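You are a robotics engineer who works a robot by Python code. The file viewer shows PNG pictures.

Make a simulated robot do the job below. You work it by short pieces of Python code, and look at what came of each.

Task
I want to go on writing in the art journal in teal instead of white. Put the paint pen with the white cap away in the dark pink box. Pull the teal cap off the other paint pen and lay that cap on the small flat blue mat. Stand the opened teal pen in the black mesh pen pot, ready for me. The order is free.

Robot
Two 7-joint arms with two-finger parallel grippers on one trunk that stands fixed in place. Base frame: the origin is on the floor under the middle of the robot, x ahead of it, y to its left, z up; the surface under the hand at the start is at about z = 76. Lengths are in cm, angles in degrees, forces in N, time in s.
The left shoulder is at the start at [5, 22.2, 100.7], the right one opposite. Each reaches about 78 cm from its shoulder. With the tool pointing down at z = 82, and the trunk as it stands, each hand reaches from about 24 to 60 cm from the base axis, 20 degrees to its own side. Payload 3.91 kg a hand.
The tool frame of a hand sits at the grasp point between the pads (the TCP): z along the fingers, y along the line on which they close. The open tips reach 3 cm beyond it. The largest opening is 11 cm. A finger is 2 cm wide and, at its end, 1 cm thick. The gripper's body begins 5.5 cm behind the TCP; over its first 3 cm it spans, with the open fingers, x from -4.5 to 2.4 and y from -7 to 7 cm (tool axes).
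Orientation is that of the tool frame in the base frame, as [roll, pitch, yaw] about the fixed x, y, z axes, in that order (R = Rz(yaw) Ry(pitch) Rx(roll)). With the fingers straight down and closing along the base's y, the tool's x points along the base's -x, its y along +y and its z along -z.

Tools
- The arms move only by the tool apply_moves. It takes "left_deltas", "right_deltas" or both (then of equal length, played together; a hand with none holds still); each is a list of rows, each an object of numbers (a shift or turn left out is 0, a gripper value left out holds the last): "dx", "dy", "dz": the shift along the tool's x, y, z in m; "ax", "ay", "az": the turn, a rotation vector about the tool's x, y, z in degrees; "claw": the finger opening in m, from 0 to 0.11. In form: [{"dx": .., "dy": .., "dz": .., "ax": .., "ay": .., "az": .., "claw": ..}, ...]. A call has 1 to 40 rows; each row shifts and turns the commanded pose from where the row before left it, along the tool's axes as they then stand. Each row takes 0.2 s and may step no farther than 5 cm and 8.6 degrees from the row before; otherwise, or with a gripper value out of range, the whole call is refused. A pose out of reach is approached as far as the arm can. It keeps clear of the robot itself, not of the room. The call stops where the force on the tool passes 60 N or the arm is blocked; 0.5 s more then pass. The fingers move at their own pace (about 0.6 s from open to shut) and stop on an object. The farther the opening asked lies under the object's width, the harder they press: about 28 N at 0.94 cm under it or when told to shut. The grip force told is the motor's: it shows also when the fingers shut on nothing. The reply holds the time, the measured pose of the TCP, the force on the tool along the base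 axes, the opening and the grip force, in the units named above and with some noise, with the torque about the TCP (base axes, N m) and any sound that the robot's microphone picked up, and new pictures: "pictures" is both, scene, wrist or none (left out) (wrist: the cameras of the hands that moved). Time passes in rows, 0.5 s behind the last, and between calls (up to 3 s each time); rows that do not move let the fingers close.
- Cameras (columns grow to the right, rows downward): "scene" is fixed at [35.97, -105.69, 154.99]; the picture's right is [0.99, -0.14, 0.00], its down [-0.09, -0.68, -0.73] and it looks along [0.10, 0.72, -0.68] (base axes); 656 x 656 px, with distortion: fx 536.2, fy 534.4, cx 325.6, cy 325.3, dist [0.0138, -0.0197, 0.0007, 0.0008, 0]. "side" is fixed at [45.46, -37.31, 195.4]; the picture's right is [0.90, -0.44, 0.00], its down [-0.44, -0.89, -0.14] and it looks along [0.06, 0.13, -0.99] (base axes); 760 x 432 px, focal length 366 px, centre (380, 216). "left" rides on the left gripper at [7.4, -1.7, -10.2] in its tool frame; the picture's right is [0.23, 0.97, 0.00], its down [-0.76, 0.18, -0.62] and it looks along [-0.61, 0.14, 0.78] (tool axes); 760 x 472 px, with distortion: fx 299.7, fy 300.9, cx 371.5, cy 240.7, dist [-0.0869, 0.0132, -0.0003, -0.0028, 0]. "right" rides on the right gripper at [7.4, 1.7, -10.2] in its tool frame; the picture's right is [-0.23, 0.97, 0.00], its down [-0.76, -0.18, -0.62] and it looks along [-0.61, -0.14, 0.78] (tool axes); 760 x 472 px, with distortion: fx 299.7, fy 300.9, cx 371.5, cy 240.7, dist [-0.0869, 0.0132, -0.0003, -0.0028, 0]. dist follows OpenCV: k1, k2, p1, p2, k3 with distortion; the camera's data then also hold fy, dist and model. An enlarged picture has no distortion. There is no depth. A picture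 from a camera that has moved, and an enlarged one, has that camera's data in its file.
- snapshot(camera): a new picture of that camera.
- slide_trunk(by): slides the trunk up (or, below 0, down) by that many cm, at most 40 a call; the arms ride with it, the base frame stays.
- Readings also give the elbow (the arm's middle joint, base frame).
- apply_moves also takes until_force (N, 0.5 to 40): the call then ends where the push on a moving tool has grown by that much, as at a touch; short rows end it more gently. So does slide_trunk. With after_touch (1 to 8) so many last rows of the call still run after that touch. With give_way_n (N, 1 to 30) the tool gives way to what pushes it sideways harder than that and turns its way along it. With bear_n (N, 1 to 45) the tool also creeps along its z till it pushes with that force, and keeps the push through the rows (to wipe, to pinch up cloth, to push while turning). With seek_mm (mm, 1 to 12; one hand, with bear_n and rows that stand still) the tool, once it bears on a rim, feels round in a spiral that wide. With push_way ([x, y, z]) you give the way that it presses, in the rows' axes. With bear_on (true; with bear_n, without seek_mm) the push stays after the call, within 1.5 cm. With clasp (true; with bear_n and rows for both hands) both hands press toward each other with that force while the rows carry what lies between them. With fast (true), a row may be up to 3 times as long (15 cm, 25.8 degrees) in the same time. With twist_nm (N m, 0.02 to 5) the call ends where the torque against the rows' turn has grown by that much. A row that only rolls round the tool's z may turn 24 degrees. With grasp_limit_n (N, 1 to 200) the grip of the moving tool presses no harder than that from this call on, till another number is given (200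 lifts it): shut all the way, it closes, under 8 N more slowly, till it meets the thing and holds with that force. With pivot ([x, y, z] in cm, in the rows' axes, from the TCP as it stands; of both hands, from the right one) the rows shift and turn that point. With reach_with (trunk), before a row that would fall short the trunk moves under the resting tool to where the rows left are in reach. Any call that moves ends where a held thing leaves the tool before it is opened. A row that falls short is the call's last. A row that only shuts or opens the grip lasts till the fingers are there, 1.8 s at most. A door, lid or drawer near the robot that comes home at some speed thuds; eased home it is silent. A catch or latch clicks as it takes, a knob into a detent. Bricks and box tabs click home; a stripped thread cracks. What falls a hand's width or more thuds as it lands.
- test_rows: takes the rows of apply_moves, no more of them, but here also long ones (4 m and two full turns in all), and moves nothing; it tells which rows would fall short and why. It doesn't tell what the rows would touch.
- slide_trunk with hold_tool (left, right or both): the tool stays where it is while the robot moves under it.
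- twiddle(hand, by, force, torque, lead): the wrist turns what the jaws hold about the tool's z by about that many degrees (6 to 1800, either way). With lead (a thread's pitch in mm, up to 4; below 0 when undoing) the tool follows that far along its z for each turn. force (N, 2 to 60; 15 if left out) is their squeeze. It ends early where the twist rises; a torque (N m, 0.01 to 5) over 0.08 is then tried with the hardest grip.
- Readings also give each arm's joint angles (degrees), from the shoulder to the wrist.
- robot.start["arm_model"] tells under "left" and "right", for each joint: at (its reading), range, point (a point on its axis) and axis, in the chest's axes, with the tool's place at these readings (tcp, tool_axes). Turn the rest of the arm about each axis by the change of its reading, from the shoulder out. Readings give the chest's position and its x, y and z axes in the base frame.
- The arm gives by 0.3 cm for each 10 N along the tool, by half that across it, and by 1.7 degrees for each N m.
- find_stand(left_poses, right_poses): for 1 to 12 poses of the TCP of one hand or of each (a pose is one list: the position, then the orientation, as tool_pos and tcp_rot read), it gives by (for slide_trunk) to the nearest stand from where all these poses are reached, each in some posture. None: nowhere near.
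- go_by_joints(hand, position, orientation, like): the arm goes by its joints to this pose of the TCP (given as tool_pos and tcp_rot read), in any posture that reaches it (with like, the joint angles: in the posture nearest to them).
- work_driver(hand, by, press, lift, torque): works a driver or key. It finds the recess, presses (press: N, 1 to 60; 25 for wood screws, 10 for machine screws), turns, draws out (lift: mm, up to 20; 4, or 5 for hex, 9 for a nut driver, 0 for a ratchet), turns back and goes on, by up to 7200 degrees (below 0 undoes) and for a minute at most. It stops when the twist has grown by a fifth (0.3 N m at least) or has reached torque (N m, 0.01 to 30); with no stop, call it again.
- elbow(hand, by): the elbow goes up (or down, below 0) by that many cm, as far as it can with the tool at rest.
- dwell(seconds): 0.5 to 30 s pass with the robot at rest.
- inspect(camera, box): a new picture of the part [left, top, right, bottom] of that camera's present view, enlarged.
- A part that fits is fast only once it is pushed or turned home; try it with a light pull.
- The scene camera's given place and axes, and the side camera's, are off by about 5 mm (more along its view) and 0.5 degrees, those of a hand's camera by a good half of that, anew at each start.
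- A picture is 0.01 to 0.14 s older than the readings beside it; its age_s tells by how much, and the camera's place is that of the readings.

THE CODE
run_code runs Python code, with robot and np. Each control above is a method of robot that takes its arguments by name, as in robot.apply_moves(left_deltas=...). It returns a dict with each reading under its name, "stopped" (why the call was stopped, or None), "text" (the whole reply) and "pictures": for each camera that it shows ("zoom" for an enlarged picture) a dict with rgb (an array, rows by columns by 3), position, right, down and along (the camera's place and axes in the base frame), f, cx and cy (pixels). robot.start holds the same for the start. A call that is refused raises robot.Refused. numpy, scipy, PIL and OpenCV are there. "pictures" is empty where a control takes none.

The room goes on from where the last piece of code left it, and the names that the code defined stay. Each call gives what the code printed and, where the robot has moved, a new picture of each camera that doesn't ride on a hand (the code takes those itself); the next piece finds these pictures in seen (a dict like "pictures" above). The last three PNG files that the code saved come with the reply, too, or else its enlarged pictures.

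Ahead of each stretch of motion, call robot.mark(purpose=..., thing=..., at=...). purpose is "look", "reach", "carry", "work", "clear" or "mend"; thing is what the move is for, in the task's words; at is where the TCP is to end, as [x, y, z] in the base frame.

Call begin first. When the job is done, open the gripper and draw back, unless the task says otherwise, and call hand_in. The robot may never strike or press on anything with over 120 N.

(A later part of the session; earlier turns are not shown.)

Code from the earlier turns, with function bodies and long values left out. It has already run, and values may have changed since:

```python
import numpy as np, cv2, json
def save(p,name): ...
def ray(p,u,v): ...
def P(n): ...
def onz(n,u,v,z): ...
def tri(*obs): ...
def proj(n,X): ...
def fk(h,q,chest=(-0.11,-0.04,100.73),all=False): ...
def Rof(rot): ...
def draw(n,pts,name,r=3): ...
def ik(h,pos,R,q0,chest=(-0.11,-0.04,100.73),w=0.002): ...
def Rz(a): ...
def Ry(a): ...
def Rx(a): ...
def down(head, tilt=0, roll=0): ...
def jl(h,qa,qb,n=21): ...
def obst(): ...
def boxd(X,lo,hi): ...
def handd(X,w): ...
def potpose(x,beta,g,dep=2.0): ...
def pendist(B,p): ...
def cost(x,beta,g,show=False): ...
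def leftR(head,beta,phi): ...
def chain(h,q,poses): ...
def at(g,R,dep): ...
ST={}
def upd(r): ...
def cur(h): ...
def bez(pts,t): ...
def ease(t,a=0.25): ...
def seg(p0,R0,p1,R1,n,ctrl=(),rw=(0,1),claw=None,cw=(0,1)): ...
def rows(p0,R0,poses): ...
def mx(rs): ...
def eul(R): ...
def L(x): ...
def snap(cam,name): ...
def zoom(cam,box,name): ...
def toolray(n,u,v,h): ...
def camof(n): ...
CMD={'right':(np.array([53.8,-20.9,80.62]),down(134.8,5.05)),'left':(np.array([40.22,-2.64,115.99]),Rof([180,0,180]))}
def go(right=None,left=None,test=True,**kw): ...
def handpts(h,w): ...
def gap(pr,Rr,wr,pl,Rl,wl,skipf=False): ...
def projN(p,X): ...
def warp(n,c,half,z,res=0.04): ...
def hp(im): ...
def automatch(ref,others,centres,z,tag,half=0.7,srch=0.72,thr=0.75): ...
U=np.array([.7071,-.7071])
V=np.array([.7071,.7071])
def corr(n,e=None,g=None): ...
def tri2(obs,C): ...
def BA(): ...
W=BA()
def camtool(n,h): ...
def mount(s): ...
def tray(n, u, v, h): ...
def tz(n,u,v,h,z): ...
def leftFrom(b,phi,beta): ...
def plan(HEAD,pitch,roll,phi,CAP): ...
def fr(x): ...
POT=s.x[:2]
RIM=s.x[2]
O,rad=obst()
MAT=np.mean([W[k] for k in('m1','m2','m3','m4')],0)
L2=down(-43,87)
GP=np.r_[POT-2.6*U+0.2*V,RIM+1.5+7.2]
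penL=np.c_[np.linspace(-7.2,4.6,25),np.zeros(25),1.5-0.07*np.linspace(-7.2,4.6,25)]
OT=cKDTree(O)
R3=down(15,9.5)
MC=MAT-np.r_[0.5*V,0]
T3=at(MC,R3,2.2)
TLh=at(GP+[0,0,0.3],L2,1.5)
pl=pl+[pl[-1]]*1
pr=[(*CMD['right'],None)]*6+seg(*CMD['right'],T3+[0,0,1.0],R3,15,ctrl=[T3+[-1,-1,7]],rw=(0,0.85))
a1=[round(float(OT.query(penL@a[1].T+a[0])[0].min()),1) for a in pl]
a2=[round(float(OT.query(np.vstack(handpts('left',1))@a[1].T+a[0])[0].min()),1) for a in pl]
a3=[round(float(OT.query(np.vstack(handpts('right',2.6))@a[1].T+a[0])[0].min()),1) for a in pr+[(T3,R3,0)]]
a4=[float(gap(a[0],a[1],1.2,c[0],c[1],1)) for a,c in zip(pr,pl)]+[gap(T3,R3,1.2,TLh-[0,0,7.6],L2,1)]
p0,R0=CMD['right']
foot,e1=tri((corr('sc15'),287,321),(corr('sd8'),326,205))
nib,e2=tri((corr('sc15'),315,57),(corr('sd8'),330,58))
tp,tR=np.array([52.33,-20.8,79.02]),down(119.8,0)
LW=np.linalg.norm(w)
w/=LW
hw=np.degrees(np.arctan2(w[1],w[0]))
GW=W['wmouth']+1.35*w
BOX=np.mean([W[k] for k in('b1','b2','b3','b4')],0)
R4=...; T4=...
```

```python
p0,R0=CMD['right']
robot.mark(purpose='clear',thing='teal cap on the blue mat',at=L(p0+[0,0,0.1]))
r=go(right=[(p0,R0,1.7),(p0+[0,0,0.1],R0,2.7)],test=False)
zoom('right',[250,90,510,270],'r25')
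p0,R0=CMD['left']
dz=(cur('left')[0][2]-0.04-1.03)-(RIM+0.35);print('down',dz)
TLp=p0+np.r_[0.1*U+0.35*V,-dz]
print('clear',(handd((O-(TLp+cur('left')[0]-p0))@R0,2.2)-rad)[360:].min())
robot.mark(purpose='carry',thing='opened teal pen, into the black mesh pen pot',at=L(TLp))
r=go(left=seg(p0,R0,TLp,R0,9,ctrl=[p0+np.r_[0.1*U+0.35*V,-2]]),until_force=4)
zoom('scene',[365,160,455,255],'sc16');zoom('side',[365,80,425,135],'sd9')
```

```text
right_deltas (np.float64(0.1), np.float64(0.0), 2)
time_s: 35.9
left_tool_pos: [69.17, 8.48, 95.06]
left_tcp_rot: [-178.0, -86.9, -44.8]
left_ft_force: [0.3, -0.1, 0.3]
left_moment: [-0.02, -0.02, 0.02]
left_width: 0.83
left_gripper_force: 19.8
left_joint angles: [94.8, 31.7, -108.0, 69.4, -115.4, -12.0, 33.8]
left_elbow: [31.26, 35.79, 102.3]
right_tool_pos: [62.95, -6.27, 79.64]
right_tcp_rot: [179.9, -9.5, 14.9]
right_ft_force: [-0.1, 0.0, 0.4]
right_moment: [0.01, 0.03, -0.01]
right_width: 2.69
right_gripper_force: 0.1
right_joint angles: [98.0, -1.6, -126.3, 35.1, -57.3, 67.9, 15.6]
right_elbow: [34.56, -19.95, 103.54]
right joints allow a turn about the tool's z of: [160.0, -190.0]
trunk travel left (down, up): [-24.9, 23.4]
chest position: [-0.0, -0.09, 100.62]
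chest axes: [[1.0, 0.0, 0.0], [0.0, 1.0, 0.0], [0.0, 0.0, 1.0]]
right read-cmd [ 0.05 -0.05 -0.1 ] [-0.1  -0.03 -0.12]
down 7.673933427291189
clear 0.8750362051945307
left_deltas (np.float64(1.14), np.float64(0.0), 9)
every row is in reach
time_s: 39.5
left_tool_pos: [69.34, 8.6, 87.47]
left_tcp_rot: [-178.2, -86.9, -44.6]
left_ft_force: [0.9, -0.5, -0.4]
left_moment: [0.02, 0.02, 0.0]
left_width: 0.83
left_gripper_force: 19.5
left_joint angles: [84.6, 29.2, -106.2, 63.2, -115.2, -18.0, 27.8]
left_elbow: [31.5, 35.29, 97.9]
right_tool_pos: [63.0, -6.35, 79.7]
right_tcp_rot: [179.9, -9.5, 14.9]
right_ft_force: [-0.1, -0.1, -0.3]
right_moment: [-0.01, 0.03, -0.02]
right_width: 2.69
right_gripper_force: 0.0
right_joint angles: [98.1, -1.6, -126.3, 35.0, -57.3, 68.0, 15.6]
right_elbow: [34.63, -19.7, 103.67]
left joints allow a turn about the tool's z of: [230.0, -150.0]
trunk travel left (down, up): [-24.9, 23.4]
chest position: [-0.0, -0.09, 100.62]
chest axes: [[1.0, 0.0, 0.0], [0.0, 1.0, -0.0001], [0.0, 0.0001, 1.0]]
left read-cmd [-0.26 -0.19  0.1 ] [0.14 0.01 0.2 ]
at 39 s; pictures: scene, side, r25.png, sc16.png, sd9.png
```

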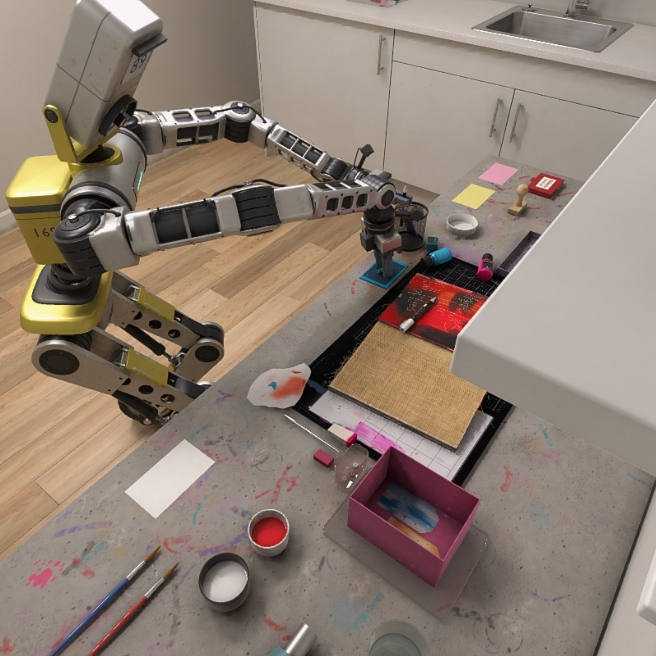

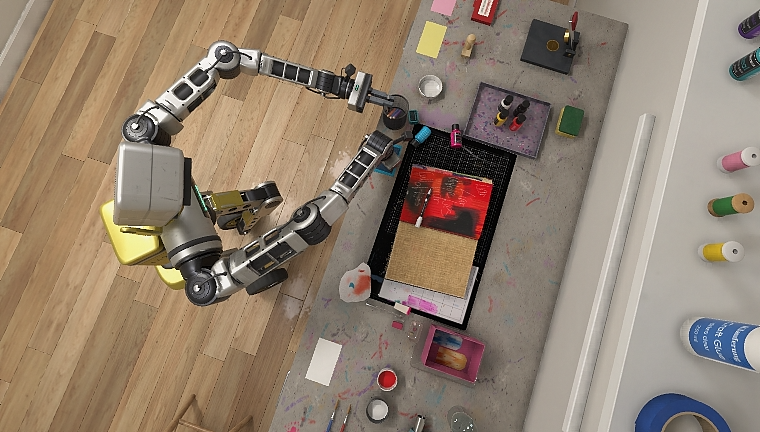

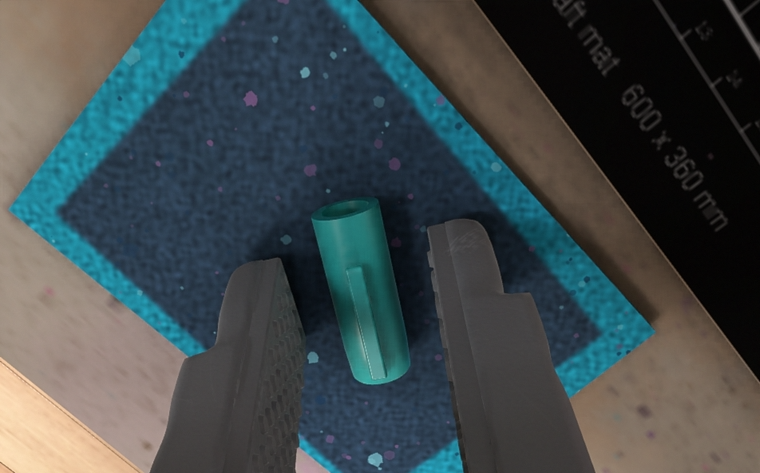

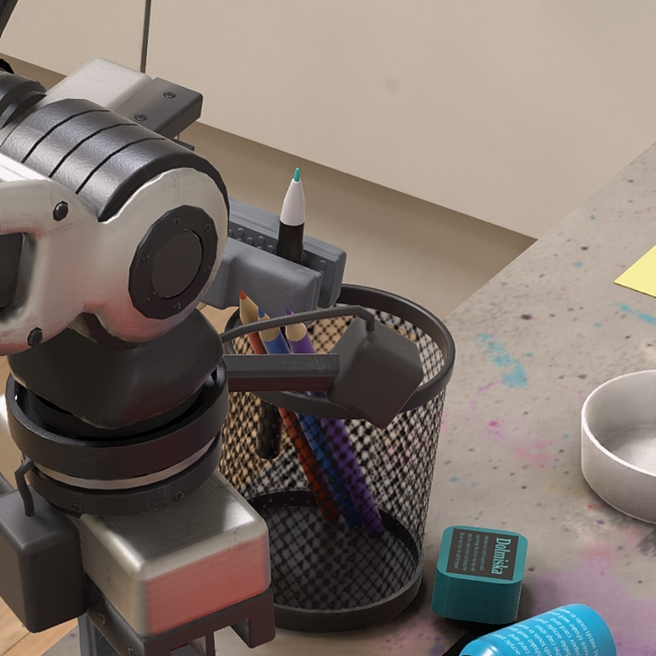

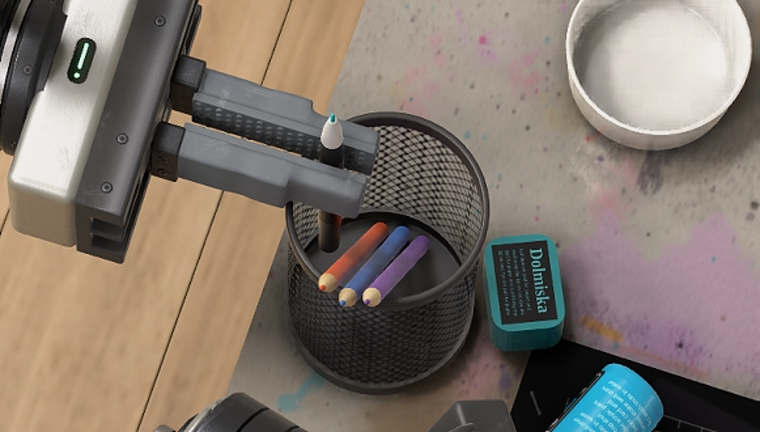

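```python
p0,R0=CMD['left']
robot.mark(purpose='clear',thing='opened teal pen in the pen pot',at=L(p0-[0,0,0.15]))
r=go(left=[(p0-[0,0,0.15],R0,None),(p0-[0,0,0.15],R0,1.3),(p0-[0,0,0.15],R0,1.3),(p0-[0,0,0.15],R0,1.9)],test=False)
zoom('scene',[365,160,455,255],'sc17');zoom('side',[365,80,425,135],'sd10');zoom('left',[280,130,480,310],'l17')
```

```text
left_deltas (np.float64(0.15), np.float64(0.0), 4)
time_s: 40.3
left_tool_pos: [69.48, 8.63, 87.16]
left_tcp_rot: [-178.6, -87.0, -44.2]
left_ft_force: [-0.5, 0.3, -0.5]
left_mean force: [0.14, -0.31, 0.29]
left_moment: [0.02, -0.03, -0.01]
left_width: 1.91
left_gripper_force: 0.0
left_joint angles: [84.4, 29.1, -106.2, 63.1, -115.2, -18.2, 27.7]
left_elbow: [31.65, 34.86, 97.44]
right_tool_pos: [63.0, -6.35, 79.7]
right_tcp_rot: [179.9, -9.5, 14.9]
right_ft_force: [0.5, 0.6, 0.1]
right_mean force: [0.05, 0.04, 0.08]
right_moment: [0.0, 0.01, 0.0]
right_width: 2.69
right_gripper_force: 0.1
right_joint angles: [98.1, -1.6, -126.3, 35.0, -57.3, 68.0, 15.6]
right_elbow: [34.63, -19.7, 103.67]
left joints allow a turn about the tool's z of: [230.0, -150.0]
trunk travel left (down, up): [-24.9, 23.4]
chest position: [-0.0, -0.09, 100.62]
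chest axes: [[1.0, 0.0, 0.0], [0.0, 1.0, 0.0], [0.0, 0.0, 1.0]]
left read-cmd [-0.12 -0.16 -0.06] [ 0.05 -0.05  0.2 ]
at 40 s; pictures: scene, side, sc17.png, sd10.png, l17.png
```

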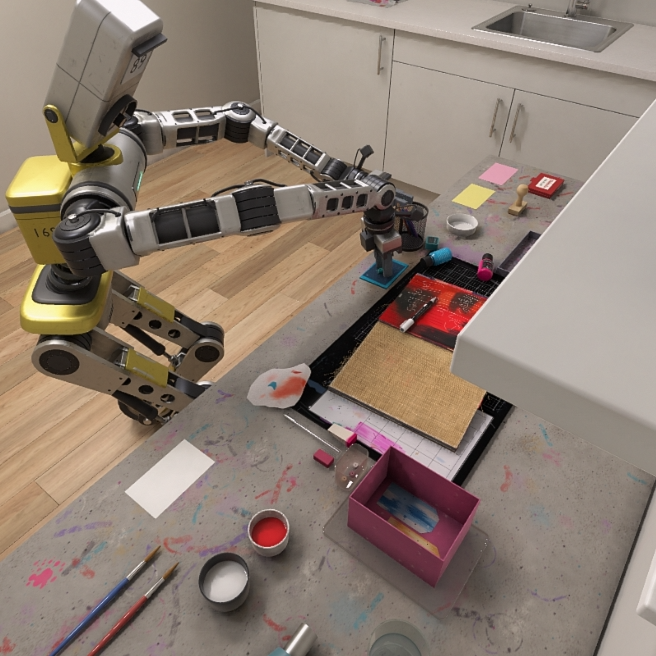

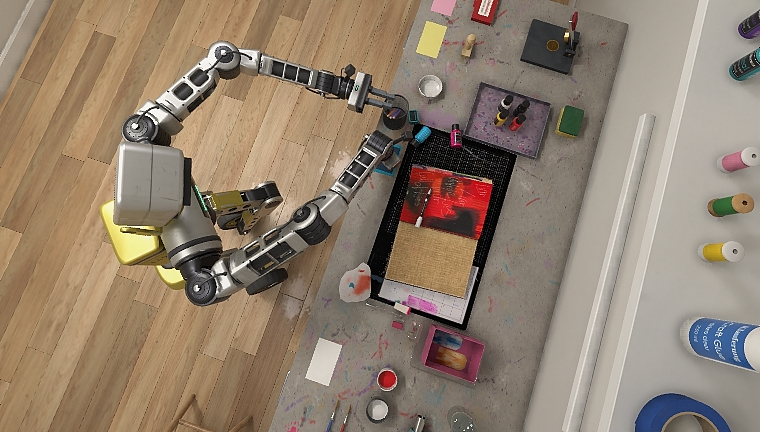

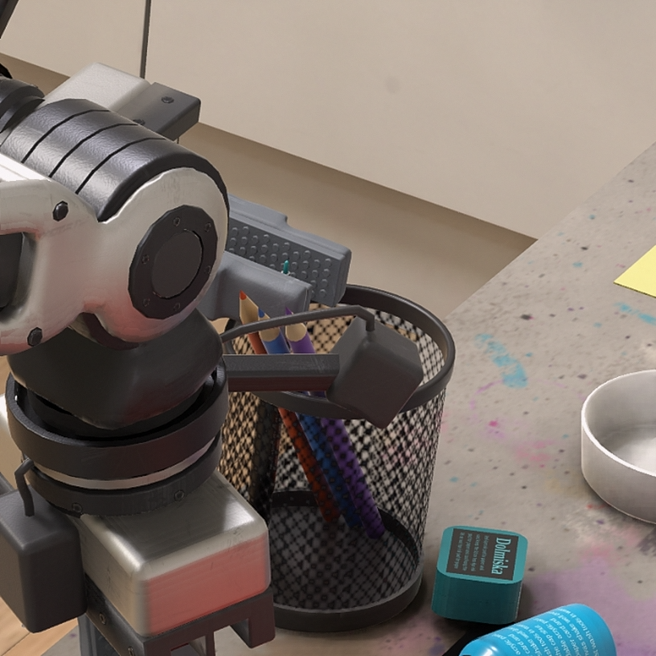

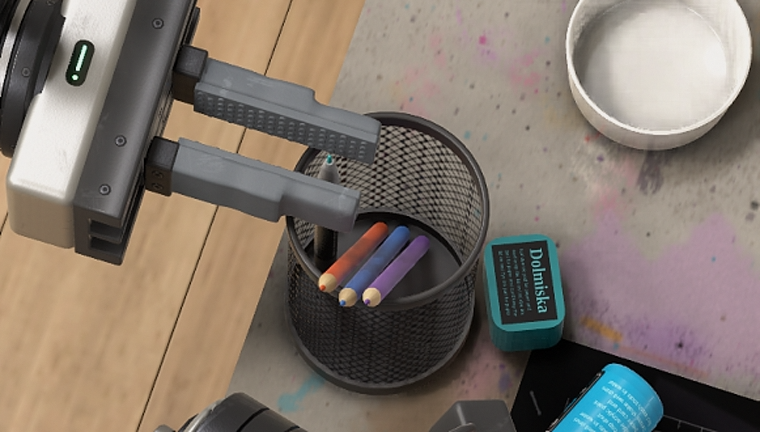

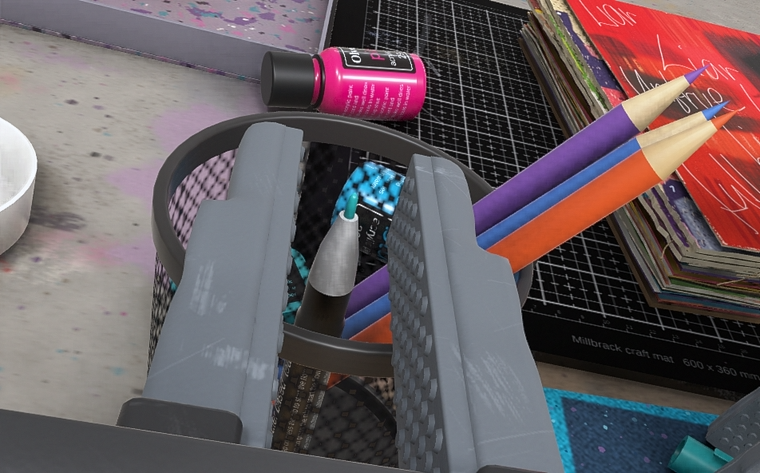

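```python
R4=down(hw,7);T4=at(GW,R4,2.3)
p0,R0=CMD['right'];q0,Q0=CMD['left']
pr=seg(p0,R0,T4+[0,0,1.8],R4,15,ctrl=[p0+[-0.5,0,10],T4+[-2,3,7]],rw=(0.25,1),claw=(2.7,2.7))
pl=seg(q0,Q0,q0+np.r_[-12*U,7],Q0,11,ctrl=[q0+np.r_[-1.5*U,3.5]],claw=(1.9,8),cw=(0.45,1));pl=pl+[pl[-1]]*4
print([(round(float(a[0][:2]@U),1),round(float(a[0][2]-2.9),1)) for a in pr])
a3=[round(float(OT.query(np.vstack(handpts('right',2.7))@a[1].T+a[0])[0].min()),1) for a in pr];print(a3)
print([round(float((handd((O-a[0])@a[1],a[2])-rad).min()),1) for a in pl])
robot.mark(purpose='reach',thing='paint pen with the white cap',at=L(T4))
r=go(right=pr,left=pl)
snap('right','r26');zoom('right',[280,110,490,300],'r27');zoom('scene',[380,275,460,355],'sc18')
```

```text
[(48.9, 77.2), (48.9, 78.1), (49.2, 79.7), (50.0, 81.5), (51.2, 83.1), (52.7, 84.2), (54.4, 85.0), (56.1, 85.4), (57.9, 85.6), (59.8, 85.4), (61.6, 85.0), (63.3, 84.2), (64.5, 83.4), (65.1, 82.7), (65.3, 82.4)]
[5.0, 5.2, 5.7, 6.2, 7.7, 9.7, 11.8, 14.0, 16.2, 18.5, 20.6, 21.8, 22.4, 22.6, 22.6]
[0.4, 1.2, 2.2, 3.3, 4.5, 5.9, 7.4, 9.0, 10.4, 11.3, 11.6, 11.6, 11.6, 11.6, 11.6]
right_deltas (np.float64(2.41), np.float64(3.45), 15)
left_deltas (np.float64(1.72), np.float64(0.0), 15)
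every row is in reach
time_s: 43.7
left_tool_pos: [60.91, 17.07, 94.35]
left_tcp_rot: [-178.0, -87.0, -44.6]
left_ft_force: [0.3, 0.4, -0.2]
left_moment: [0.04, 0.0, -0.02]
left_width: 7.96
left_gripper_force: 0.0
left_joint angles: [94.5, 55.2, -106.2, 93.6, -115.0, -10.7, 26.1]
left_elbow: [23.6, 45.6, 101.8]
right_tool_pos: [64.62, -27.85, 85.12]
right_tcp_rot: [179.8, -7.3, 43.8]
right_ft_force: [0.0, -0.1, 0.8]
right_moment: [0.04, -0.01, -0.03]
right_width: 2.69
right_gripper_force: 0.0
right_joint angles: [98.4, 16.5, -118.7, 21.5, -58.0, 82.7, -41.6]
right_elbow: [33.83, -29.16, 104.1]
left joints allow a turn about the tool's z of: [240.0, -150.0]
right joints allow a turn about the tool's z of: [210.0, -130.0]
trunk travel left (down, up): [-24.9, 23.4]
chest position: [0.01, -0.09, 100.62]
chest axes: [[1.0, 0.0, -0.0001], [0.0, 1.0, 0.0], [0.0001, 0.0, 1.0]]
right read-cmd [ 0.14  0.03 -0.19] [ 0.07 -0.35 -0.24]
left read-cmd [-0.2  -0.21  0.13] [ 0.08 -0.07  0.4 ]
at 44 s; pictures: scene, side, r26.png, r27.png, sc18.png
```

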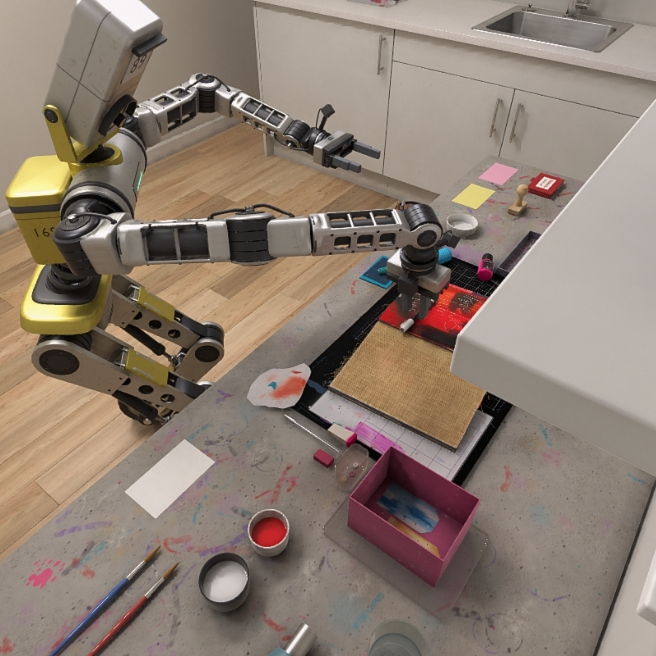

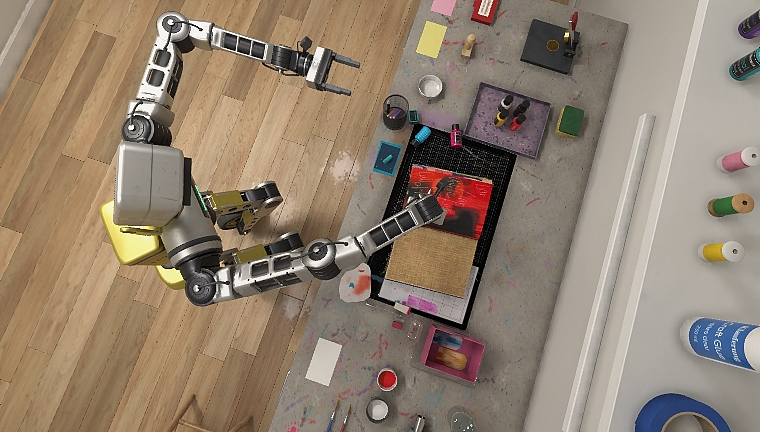

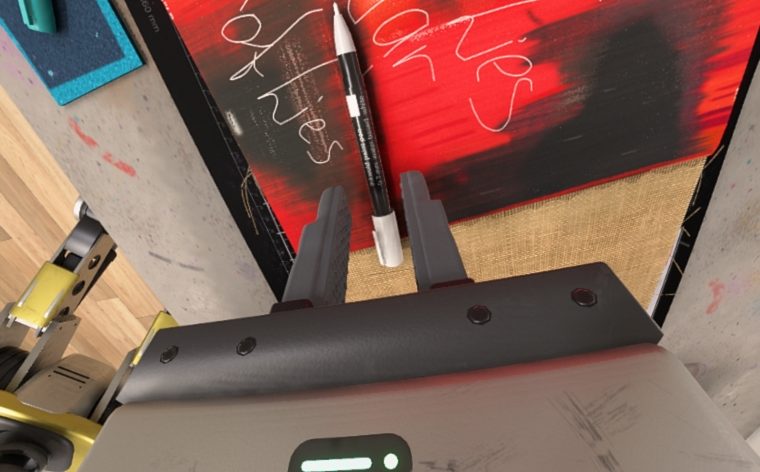

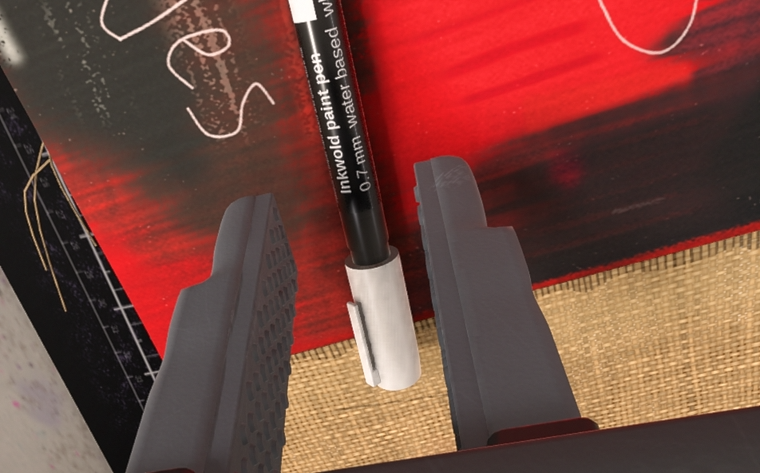

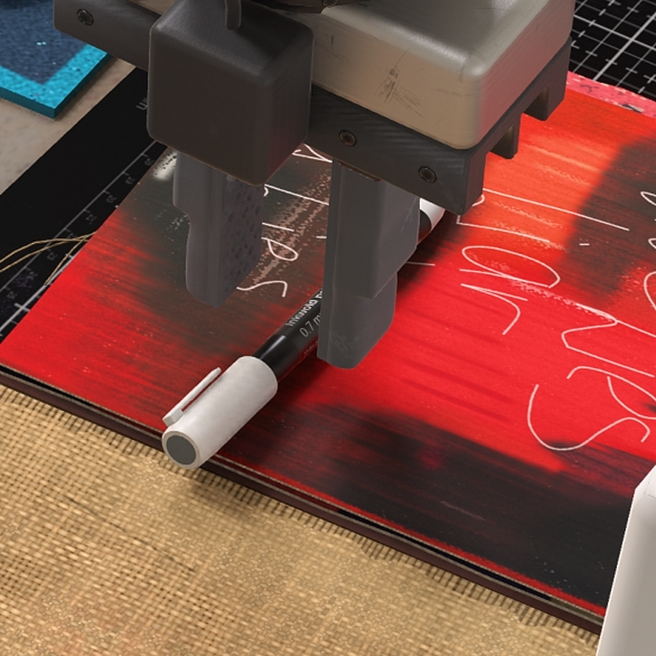

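```python
p,R=cur('right');p2,R2c=camtool('r27','right');print(p,p2,eul(R2c));pm=(p+p2)/2
def tw(n,u,v,zw,p,R,h='right'):
    o,d=tray(n,u,v,h);o=p+R@o;d=R@d;return o+d*(zw-o[2])/d[2]
Hh=Rz(hw)
for nm,n,u,v,z in [('mouth','r27',372,257,81.25),('end','r27',395,381,81.32),('mid','r27',333,100,81.15),('cone','r26',346,51,81.03),('nib','r26',335.5,2.5,81.0)]:
    X=tw(n,u,v,z,pm,R);print(nm,X,Hh.T@(X-pm))
for u,v in [(271,192),(415,163)]:
    X=tz('r27',u,v,'right',2.72);print(X,Hh.T@R@X)
print('capw',[np.linalg.norm(tw('r27',345,263,z,pm,R)-tw('r27',399.5,251,z,pm,R)) for z in(81,81.25,81.5)])
print('page',tri((corr('r27'),273,103),(corr('sc4'),284,297),(corr('r4'),392,140),(corr('sd2'),539,162)),tri((corr('r27'),188,109),(corr('sc4'),230,255),(corr('r4'),409,69)))
```

```text
[ 64.62 -27.85  85.12] [ 64.42 -27.9   85.21] [179.83605328467044, -7.184657175952741, 43.93792811573708]
mouth [ 63.86 -28.69  81.25] [-1.04 -0.13 -3.92]
end [ 61.27 -31.    81.32] [-4.51  0.01 -3.85]
mid [ 66.4  -26.14  81.15] [ 2.56 -0.07 -4.02]
cone [ 69.61 -23.18  81.03] [ 6.92 -0.16 -4.14]
nib [ 70.99 -21.91  81.  ] [ 8.79 -0.21 -4.17]
[ 1.07 -1.43  2.72] [ 1.42  1.42 -2.57]
[1.06 1.46 2.72] [ 1.39 -1.47 -2.56]
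capw [np.float64(1.2996416646441504), np.float64(1.278399491452047), np.float64(1.257157318259959)]
page (array([ 65.41, -25.18,  80.56]), [0.02, 0.01, 0.05, 0.06]) (array([ 64.39, -23.64,  80.74]), [0.03, 0.02, 0.01])
at 44 s; pictures: none, as the robot has not moved
```

```python
p0,R0=CMD['right'];R4=down(hw-0.2,5.8)
T4=p0+Hh@np.array([-0.1,-0.08,0])
ps=[(np.r_[T4[:2],z],R4 if i else down(hw,6.4),None) for i,z in enumerate((84.8,84.3,84.0,83.8,83.65,83.5,83.35,83.2))]
r=go(right=ps,until_force=4)
zoom('right',[300,130,470,280],'r28');zoom('scene',[380,275,460,355],'sc19');print(camtool('r28','right')[0])
```

```text
right_deltas (np.float64(0.52), np.float64(0.63), 8)
every row is in reach
time_s: 46.0
left_tool_pos: [60.9, 17.05, 94.33]
left_tcp_rot: [-178.2, -87.1, -44.4]
left_ft_force: [0.5, 0.2, 0.0]
left_moment: [-0.01, -0.03, -0.02]
left_width: 7.96
left_gripper_force: 0.1
left_joint angles: [94.5, 55.2, -106.2, 93.6, -115.0, -10.7, 26.1]
left_elbow: [23.48, 45.53, 101.44]
right_tool_pos: [64.42, -28.07, 83.47]
right_tcp_rot: [-180.0, -6.0, 43.8]
right_ft_force: [-1.6, 0.4, 1.1]
right_moment: [0.02, 0.0, -0.03]
right_width: 2.69
right_gripper_force: 0.0
right_joint angles: [95.7, 14.4, -118.6, 17.0, -58.3, 83.3, -43.5]
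right_elbow: [34.01, -27.77, 102.64]
right joints allow a turn about the tool's z of: [220.0, -120.0]
trunk travel left (down, up): [-24.9, 23.4]
chest position: [-0.0, -0.09, 100.62]
chest axes: [[1.0, 0.0, 0.0001], [0.0, 1.0, 0.0], [-0.0001, 0.0, 1.0]]
stopped in row 8 (right hand): the force on the tool changed by as much as was asked; the commanded pose now lies on the row's line, as far along as the tool got
right read-cmd [-0.05 -0.06  0.27] [ 0.14 -0.14 -0.01]
[ 64.38 -28.06  83.75]
at 46 s; pictures: scene, side, r28.png, sc19.png
```

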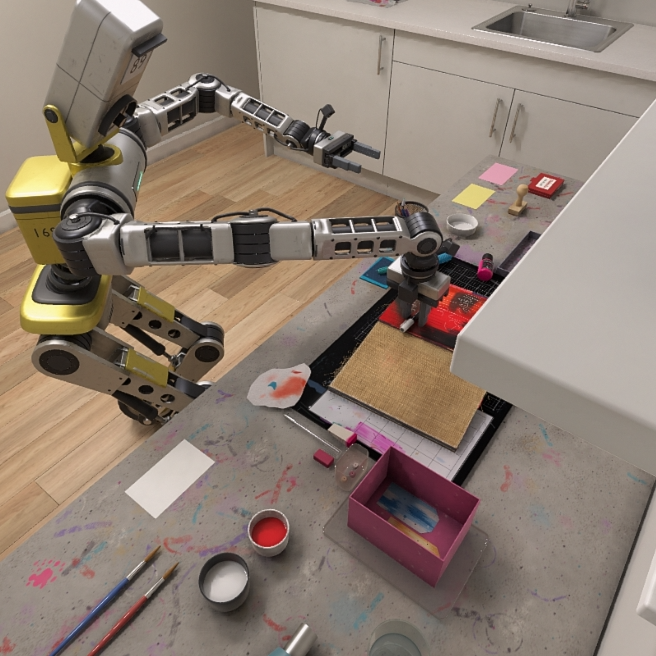

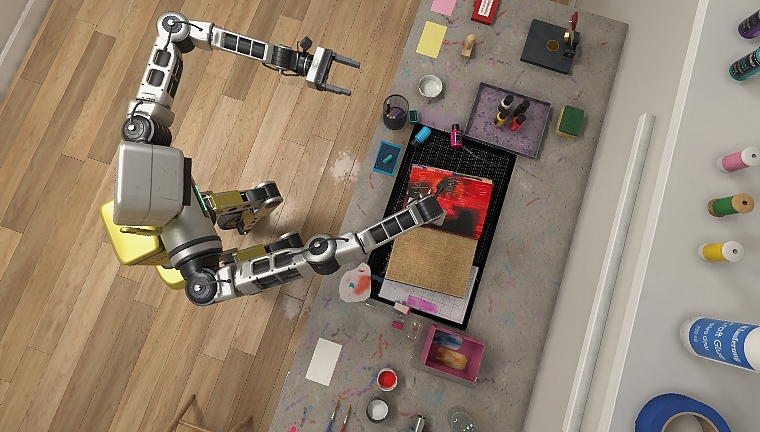

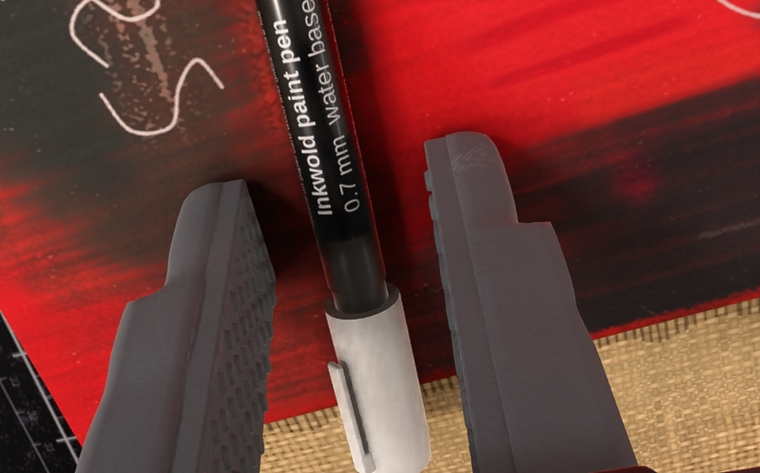

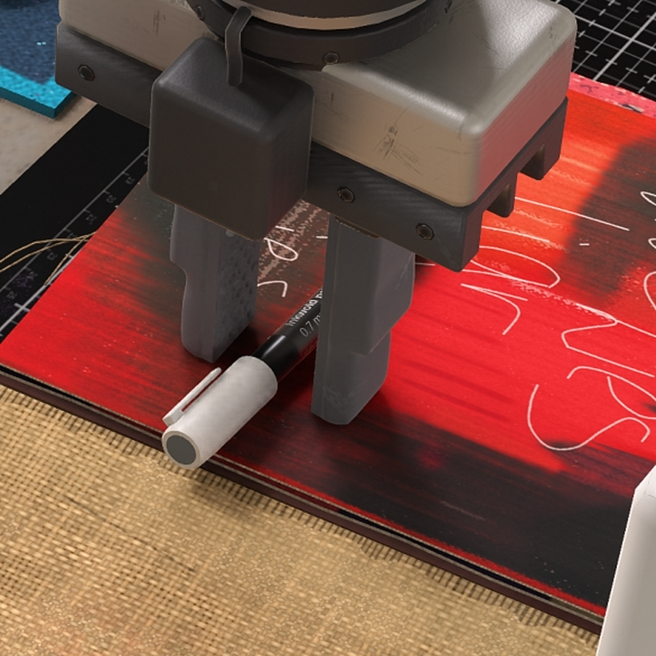

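```python
print('mouth',tz('r28',362,302,'right',2.2))
CMD['right']=(np.array([64.42,-28.05,83.57]),R4)
p0,R0=CMD['right']
r=go(right=[(p0-[0,0,0.05],R0,None),(p0-[0,0,0.05],R0,0.0)],test=False,grasp_limit_n=7)
zoom('right',[280,0,470,290],'r29')
if 0.7<ST['right_width']<1.35:
    robot.mark(purpose='carry',thing='paint pen with the white cap, to the dark pink box',at=[51.6,-67.1,81.0])
    r=go(right=seg(*CMD['right'],p0+[-0.15,0,1.3],R0,4),test=True)
    zoom('right',[280,0,470,290],'r30');zoom('scene',[380,275,460,355],'sc20')
```

```text
mouth [-1.29 -0.03  2.2 ]
right_deltas (np.float64(0.05), np.float64(0.0), 2)
time_s: 47.6
left_tool_pos: [60.89, 17.05, 94.36]
left_tcp_rot: [-177.8, -87.0, -44.8]
left_ft_force: [-0.3, -0.1, 0.1]
left_moment: [0.0, 0.01, 0.02]
left_width: 7.96
left_gripper_force: 0.0
left_joint angles: [94.5, 55.2, -106.2, 93.6, -115.0, -10.7, 26.1]
left_elbow: [23.48, 45.53, 101.44]
right_tool_pos: [64.39, -28.11, 83.47]
right_tcp_rot: [179.8, -5.8, 43.8]
right_ft_force: [0.5, 0.2, 2.6]
right_moment: [0.0, 0.03, 0.02]
right_width: 0.9
right_gripper_force: 3.9
right_joint angles: [95.6, 14.0, -118.6, 16.2, -58.4, 83.7, -43.7]
right_elbow: [34.33, -27.82, 102.63]
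right joints allow a turn about the tool's z of: [220.0, -130.0]
trunk travel left (down, up): [-24.9, 23.4]
chest position: [-0.02, -0.1, 100.62]
chest axes: [[1.0, 0.0001, 0.0003], [-0.0001, 1.0, 0.0001], [-0.0003, -0.0001, 1.0]]
right read-cmd [-0.03 -0.06 -0.05] [-0.14 -0.14 -0.03]
right_deltas (np.float64(0.45), np.float64(0.0), 4)
every row is in reach
time_s: 48.7
left_tool_pos: [60.91, 17.06, 94.35]
left_tcp_rot: [-178.0, -86.9, -44.7]
left_ft_force: [-0.1, -1.0, -0.3]
left_moment: [-0.01, -0.03, -0.03]
left_width: 7.96
left_gripper_force: 0.1
left_joint angles: [94.5, 55.2, -106.2, 93.6, -115.0, -10.7, 26.1]
left_elbow: [23.48, 45.53, 101.44]
right_tool_pos: [64.38, -28.01, 84.81]
right_tcp_rot: [179.9, -5.8, 43.8]
right_ft_force: [-0.1, 0.6, 0.2]
right_moment: [-0.02, -0.01, 0.01]
right_width: 0.9
right_gripper_force: 4.4
right_joint angles: [97.2, 14.8, -118.6, 17.9, -58.6, 84.5, -42.9]
right_elbow: [33.89, -27.97, 103.17]
right joints allow a turn about the tool's z of: [220.0, -130.0]
trunk travel left (down, up): [-24.9, 23.4]
chest position: [-0.0, -0.1, 100.62]
chest axes: [[1.0, 0.0, 0.0], [0.0, 1.0, 0.0001], [0.0, -0.0001, 1.0]]
right read-cmd [ 0.11  0.04 -0.06] [-0.07 -0.07 -0.02]
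at 49 s; pictures: scene, side, r29.png, r30.png, sc20.png
```

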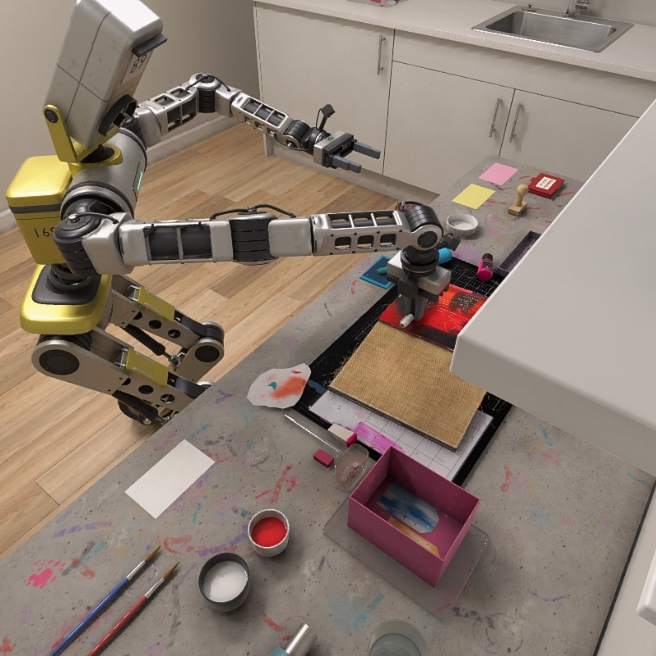

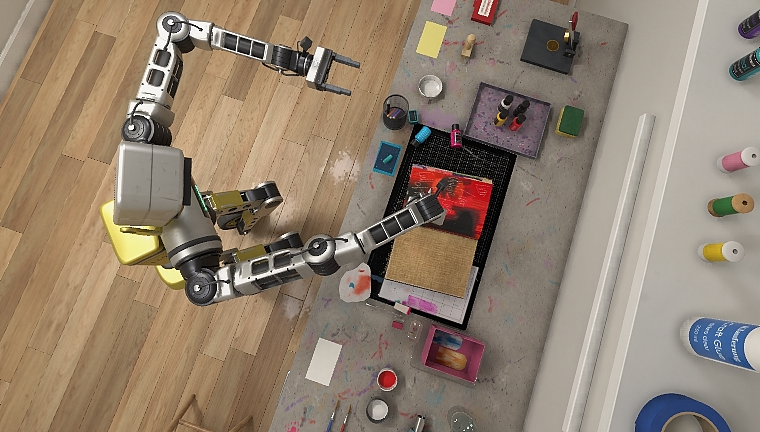

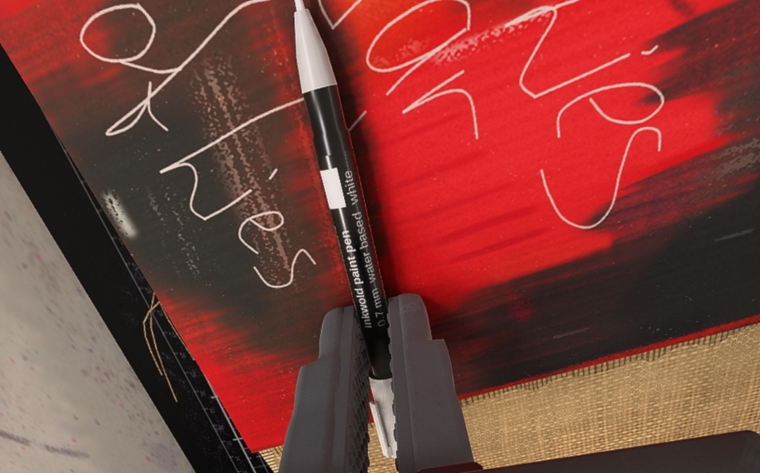

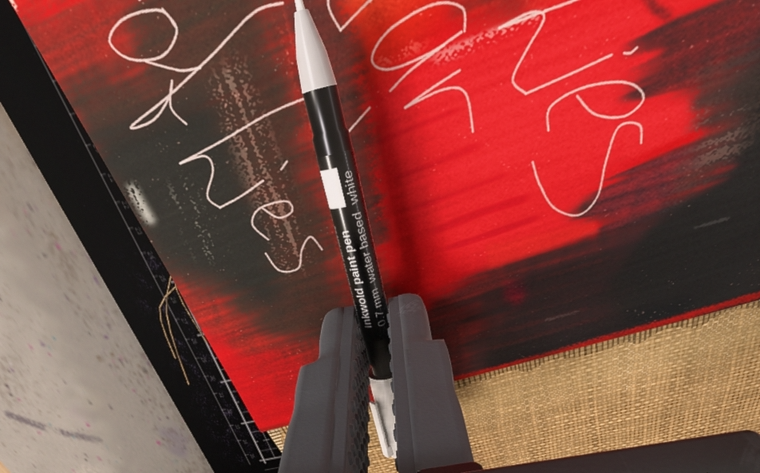

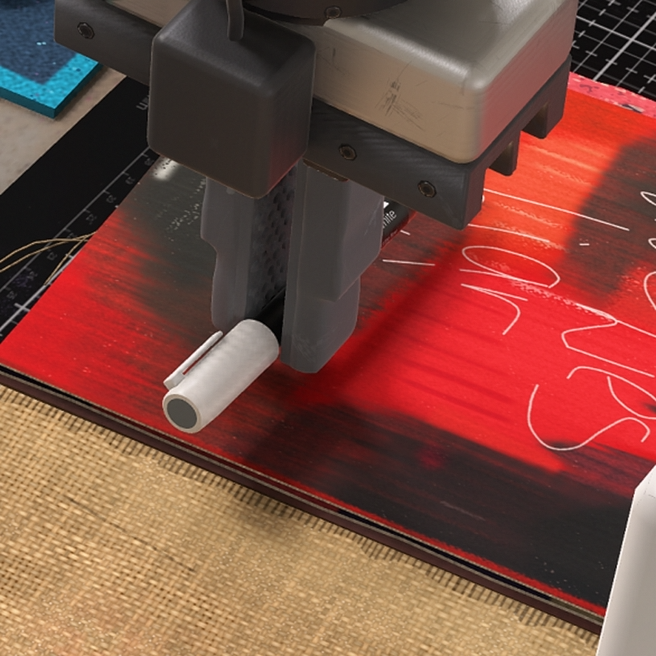

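```python
ub=((W['b2']-W['b1'])+(W['b3']-W['b4']))[:2];hb=np.degrees(np.arctan2(ub[1],ub[0]));ub/=np.linalg.norm(ub);print(hb)
R5h=down(hb,22);T5h=np.r_[BOX[:2]-2.7*ub,90.4]
p0,R0=CMD['right']
pr=seg(p0,R0,T5h,R5h,22,ctrl=[p0+[-1.5,-3,4],T5h+[1.5,9,0.6]],rw=(0.03,0.92))
penW=np.c_[np.linspace(-4.72,8.5,20),np.zeros(20),np.linspace(1.66,3.35,20)]
print([(round(float(((penW@a[1].T+a[0])[:,:2]-BOX[:2]).dot(V).min()),1),round(float((penW@a[1].T+a[0])[:,2].min()-0.64),1)) for a in pr])
r=go(right=pr)
snap('right','r31');zoom('scene',[320,380,510,590],'sc21');zoom('side',[395,305,505,395],'sd11')
```

```text
-44.89512885287811
[(31.9, 81.9), (31.4, 82.4), (30.4, 83.0), (29.1, 83.6), (27.4, 84.3), (25.3, 84.7), (23.3, 85.1), (21.3, 85.5), (19.3, 85.7), (17.3, 85.9), (15.4, 86.1), (13.5, 86.3), (11.7, 86.4), (9.8, 86.5), (8.0, 86.5), (6.2, 86.6), (4.4, 86.6), (2.9, 86.6), (1.6, 86.5), (0.7, 86.5), (0.2, 86.5), (-0.0, 86.5)]
right_deltas (np.float64(2.54), np.float64(6.12), 22)
every row is in reach
time_s: 53.4
left_tool_pos: [60.91, 17.06, 94.33]
left_tcp_rot: [-178.2, -87.0, -44.4]
left_ft_force: [0.1, -0.1, -0.7]
left_moment: [-0.02, -0.03, -0.01]
left_width: 7.96
left_gripper_force: 0.3
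left_joint angles: [94.5, 55.2, -106.2, 93.6, -115.0, -10.7, 26.1]
left_elbow: [23.48, 45.53, 101.44]
right_tool_pos: [51.58, -66.95, 90.19]
right_tcp_rot: [-180.0, -22.0, -45.0]
right_ft_force: [-0.3, -0.7, -0.4]
right_moment: [0.02, -0.01, 0.02]
right_width: 0.9
right_gripper_force: 4.1
right_joint angles: [109.0, 55.0, -120.4, 26.6, -77.7, 71.9, 14.9]
right_elbow: [22.94, -45.56, 105.74]
right joints allow a turn about the tool's z of: [150.0, -180.0]
trunk travel left (down, up): [-24.9, 23.4]
chest position: [0.01, -0.09, 100.6]
chest axes: [[1.0, 0.0, -0.0001], [0.0, 1.0, 0.0], [0.0001, 0.0, 1.0]]
right read-cmd [ 0.01  0.08 -0.21] [ 0.  -0.  -0.1]
at 53 s; pictures: scene, side, r31.png, sc21.png, sd11.png
```

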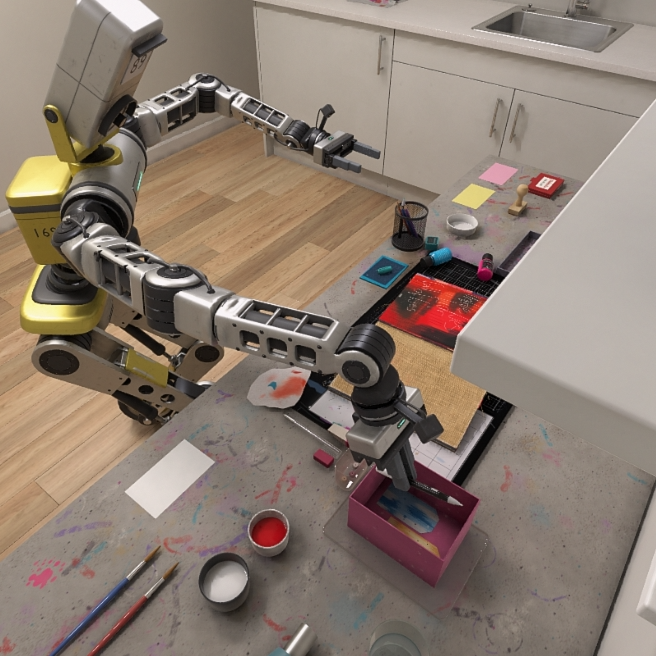

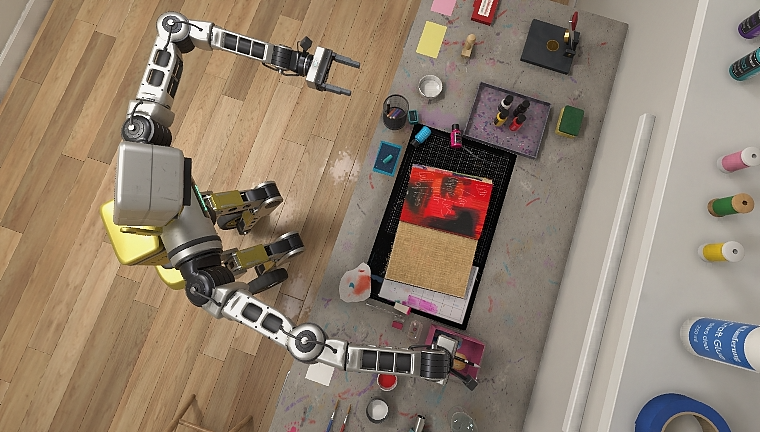

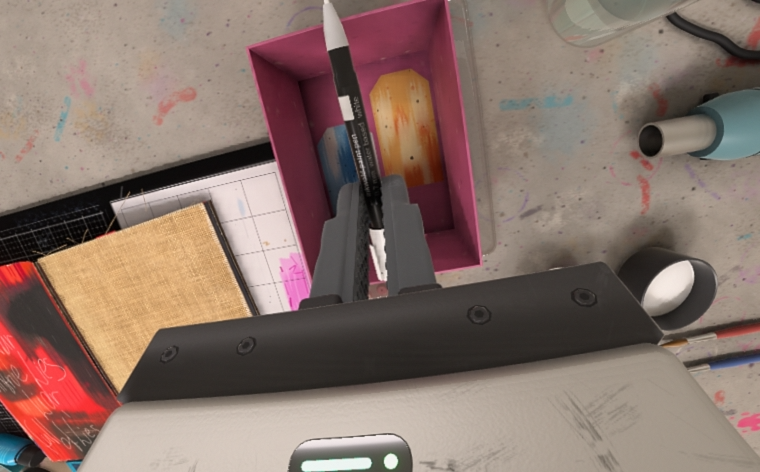

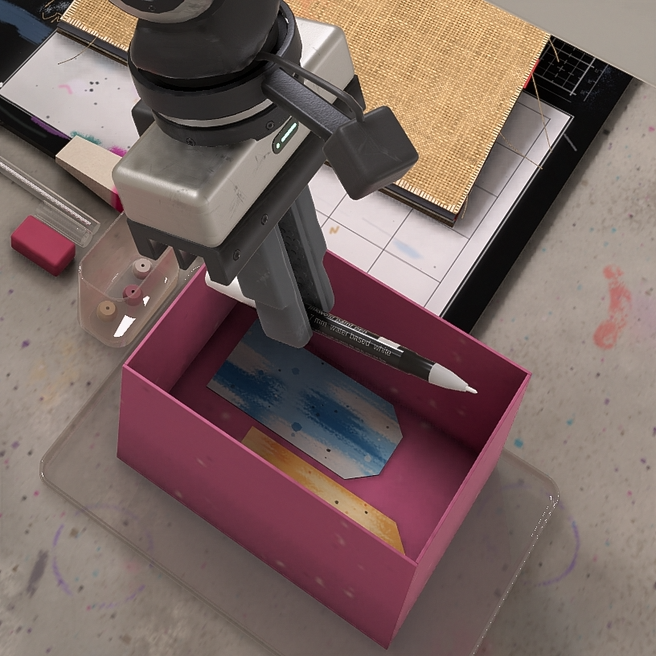

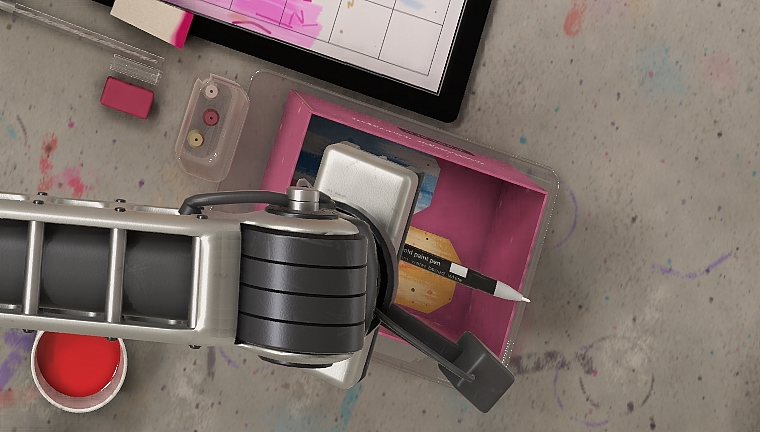

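```python
p,R=cur('right');p2,R2c=camtool('r31','right');pm=(p+p2)/2;print(p,p2)
vb=np.array([-ub[1],ub[0]])
def bx(X): return np.array([(X[:2]-BOX[:2])@ub,(X[:2]-BOX[:2])@vb,X[2]])
print('nib fixed cams',bx(tri((corr('sc21'),477,391),(corr('sd11'),530,301))[0]),'kin',bx(pm+R@[8.5,0,3.35]))
print('cap end kin',bx(pm+R@[-4.72,0,1.66]))
print('b2',bx(tw('r31',247,47,85.04,pm,R)),bx(W['b2']),'b4',bx(tw('r31',481,264,85.04,pm,R)),bx(W['b4']))
print('b2',tri((corr('r31'),247,47),(corr('sc21'),531,374),(corr('sd3'),508,195)),'b4',tri((corr('r31'),481,264),(corr('sc21'),123,367),(corr('sd3'),249,283)))
print('floor tag',tri((corr('sc3'),403,318),(corr('sd3'),406,162)),tri((corr('sc3'),346,391),(corr('sd3'),383,218)),tri((corr('r31'),370,95),(corr('sd3'),421,237),(corr('sc3'),402,438)))
R5=down(hb,20);T5=np.r_[BOX[:2]-2.62*ub,81.2]
for nm,X in [('nib',[8.5,0,3.35]),('cap',[-4.72,0,1.66]),('rail',[-2.4,0,-5.6]),('sidebox',[-4.5,0,-5.85]),('tip',[-1,0,2.85])]: print(nm,bx(T5+R5@X))
zoom('right',[300,190,500,300],'r32')
```

```text
[ 51.58 -66.95  90.19] [ 51.36 -66.97  90.27]
nib fixed cams [ 6.42  0.01 90.35] kin [ 6.32 -0.04 90.31]
cap end kin [-6.57 -0.02 86.92]
b2 [ 7.46  5.42 85.04] [ 7.41  5.44 84.98] b4 [-7.35 -5.35 85.04] [-7.42 -5.4  85.05]
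b2 (array([ 62.56, -70.34,  84.95]), [0.06, 0.04, 0.03]) b4 (array([ 44.38, -67.57,  85.09]), [0.02, 0.08, 0.09])
floor tag (array([ 58.3 , -67.42,  77.02]), [0.01, 0.01]) (array([ 55.01, -70.2 ,  76.62]), [0.04, 0.04]) (array([ 56.78, -72.58,  76.66]), [0.11, 0.09, 0.02])
nib [ 6.51 -0.   80.96]
cap [-6.49  0.   78.03]
rail [-6.79  0.   85.64]
sidebox [-8.85  0.   85.16]
tip [-2.58  0.   78.18]
at 53 s; pictures: r32.png
```

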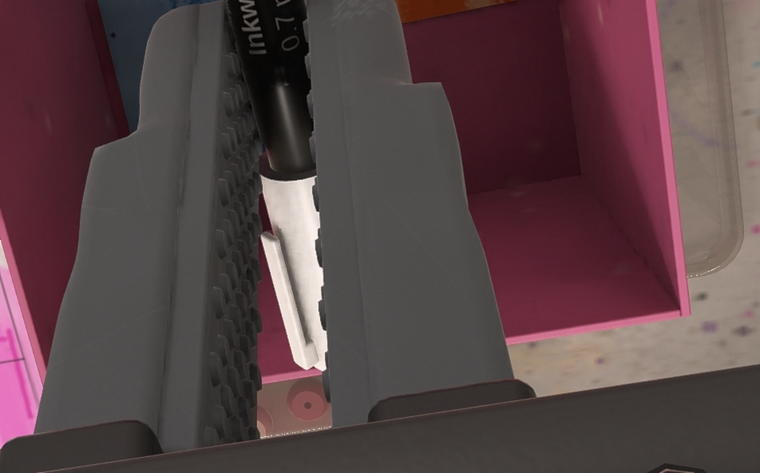

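```python
T5=np.r_[BOX[:2]-2.55*ub,81.2]
p0,R0=CMD['right']
r=go(right=seg(p0,R0,T5,R5,10,ctrl=[np.r_[T5[:2],88]],rw=(0.1,0.9)))
snap('right','r33');zoom('scene',[320,410,510,600],'sc22');zoom('side',[395,305,505,395],'sd12')
```

```text
right_deltas (np.float64(1.23), np.float64(0.33), 10)
every row is in reach
time_s: 55.7
left_tool_pos: [60.91, 17.06, 94.33]
left_tcp_rot: [-178.2, -87.0, -44.4]
left_ft_force: [0.4, -1.1, 0.1]
left_moment: [-0.03, -0.05, 0.03]
left_width: 7.96
left_gripper_force: 0.0
left_joint angles: [94.5, 55.2, -106.2, 93.6, -115.0, -10.7, 26.1]
left_elbow: [23.48, 45.53, 101.44]
right_tool_pos: [51.6, -67.18, 81.13]
right_tcp_rot: [-179.9, -20.1, -45.1]
right_ft_force: [-0.2, -0.4, -0.4]
right_moment: [-0.01, -0.01, 0.02]
right_width: 0.9
right_gripper_force: 3.8
right_joint angles: [94.8, 54.1, -116.7, 22.9, -72.3, 64.3, 13.2]
right_elbow: [24.06, -45.42, 101.3]
right joints allow a turn about the tool's z of: [160.0, -180.0]
trunk travel left (down, up): [-24.9, 23.4]
chest position: [0.01, -0.09, 100.6]
chest axes: [[1.0, 0.0, -0.0001], [0.0, 1.0, 0.0], [0.0001, 0.0, 1.0]]
right read-cmd [-0.08 -0.05 -0.07] [-0.   -0.14 -0.17]
at 56 s; pictures: scene, side, r33.png, sc22.png, sd12.png
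```

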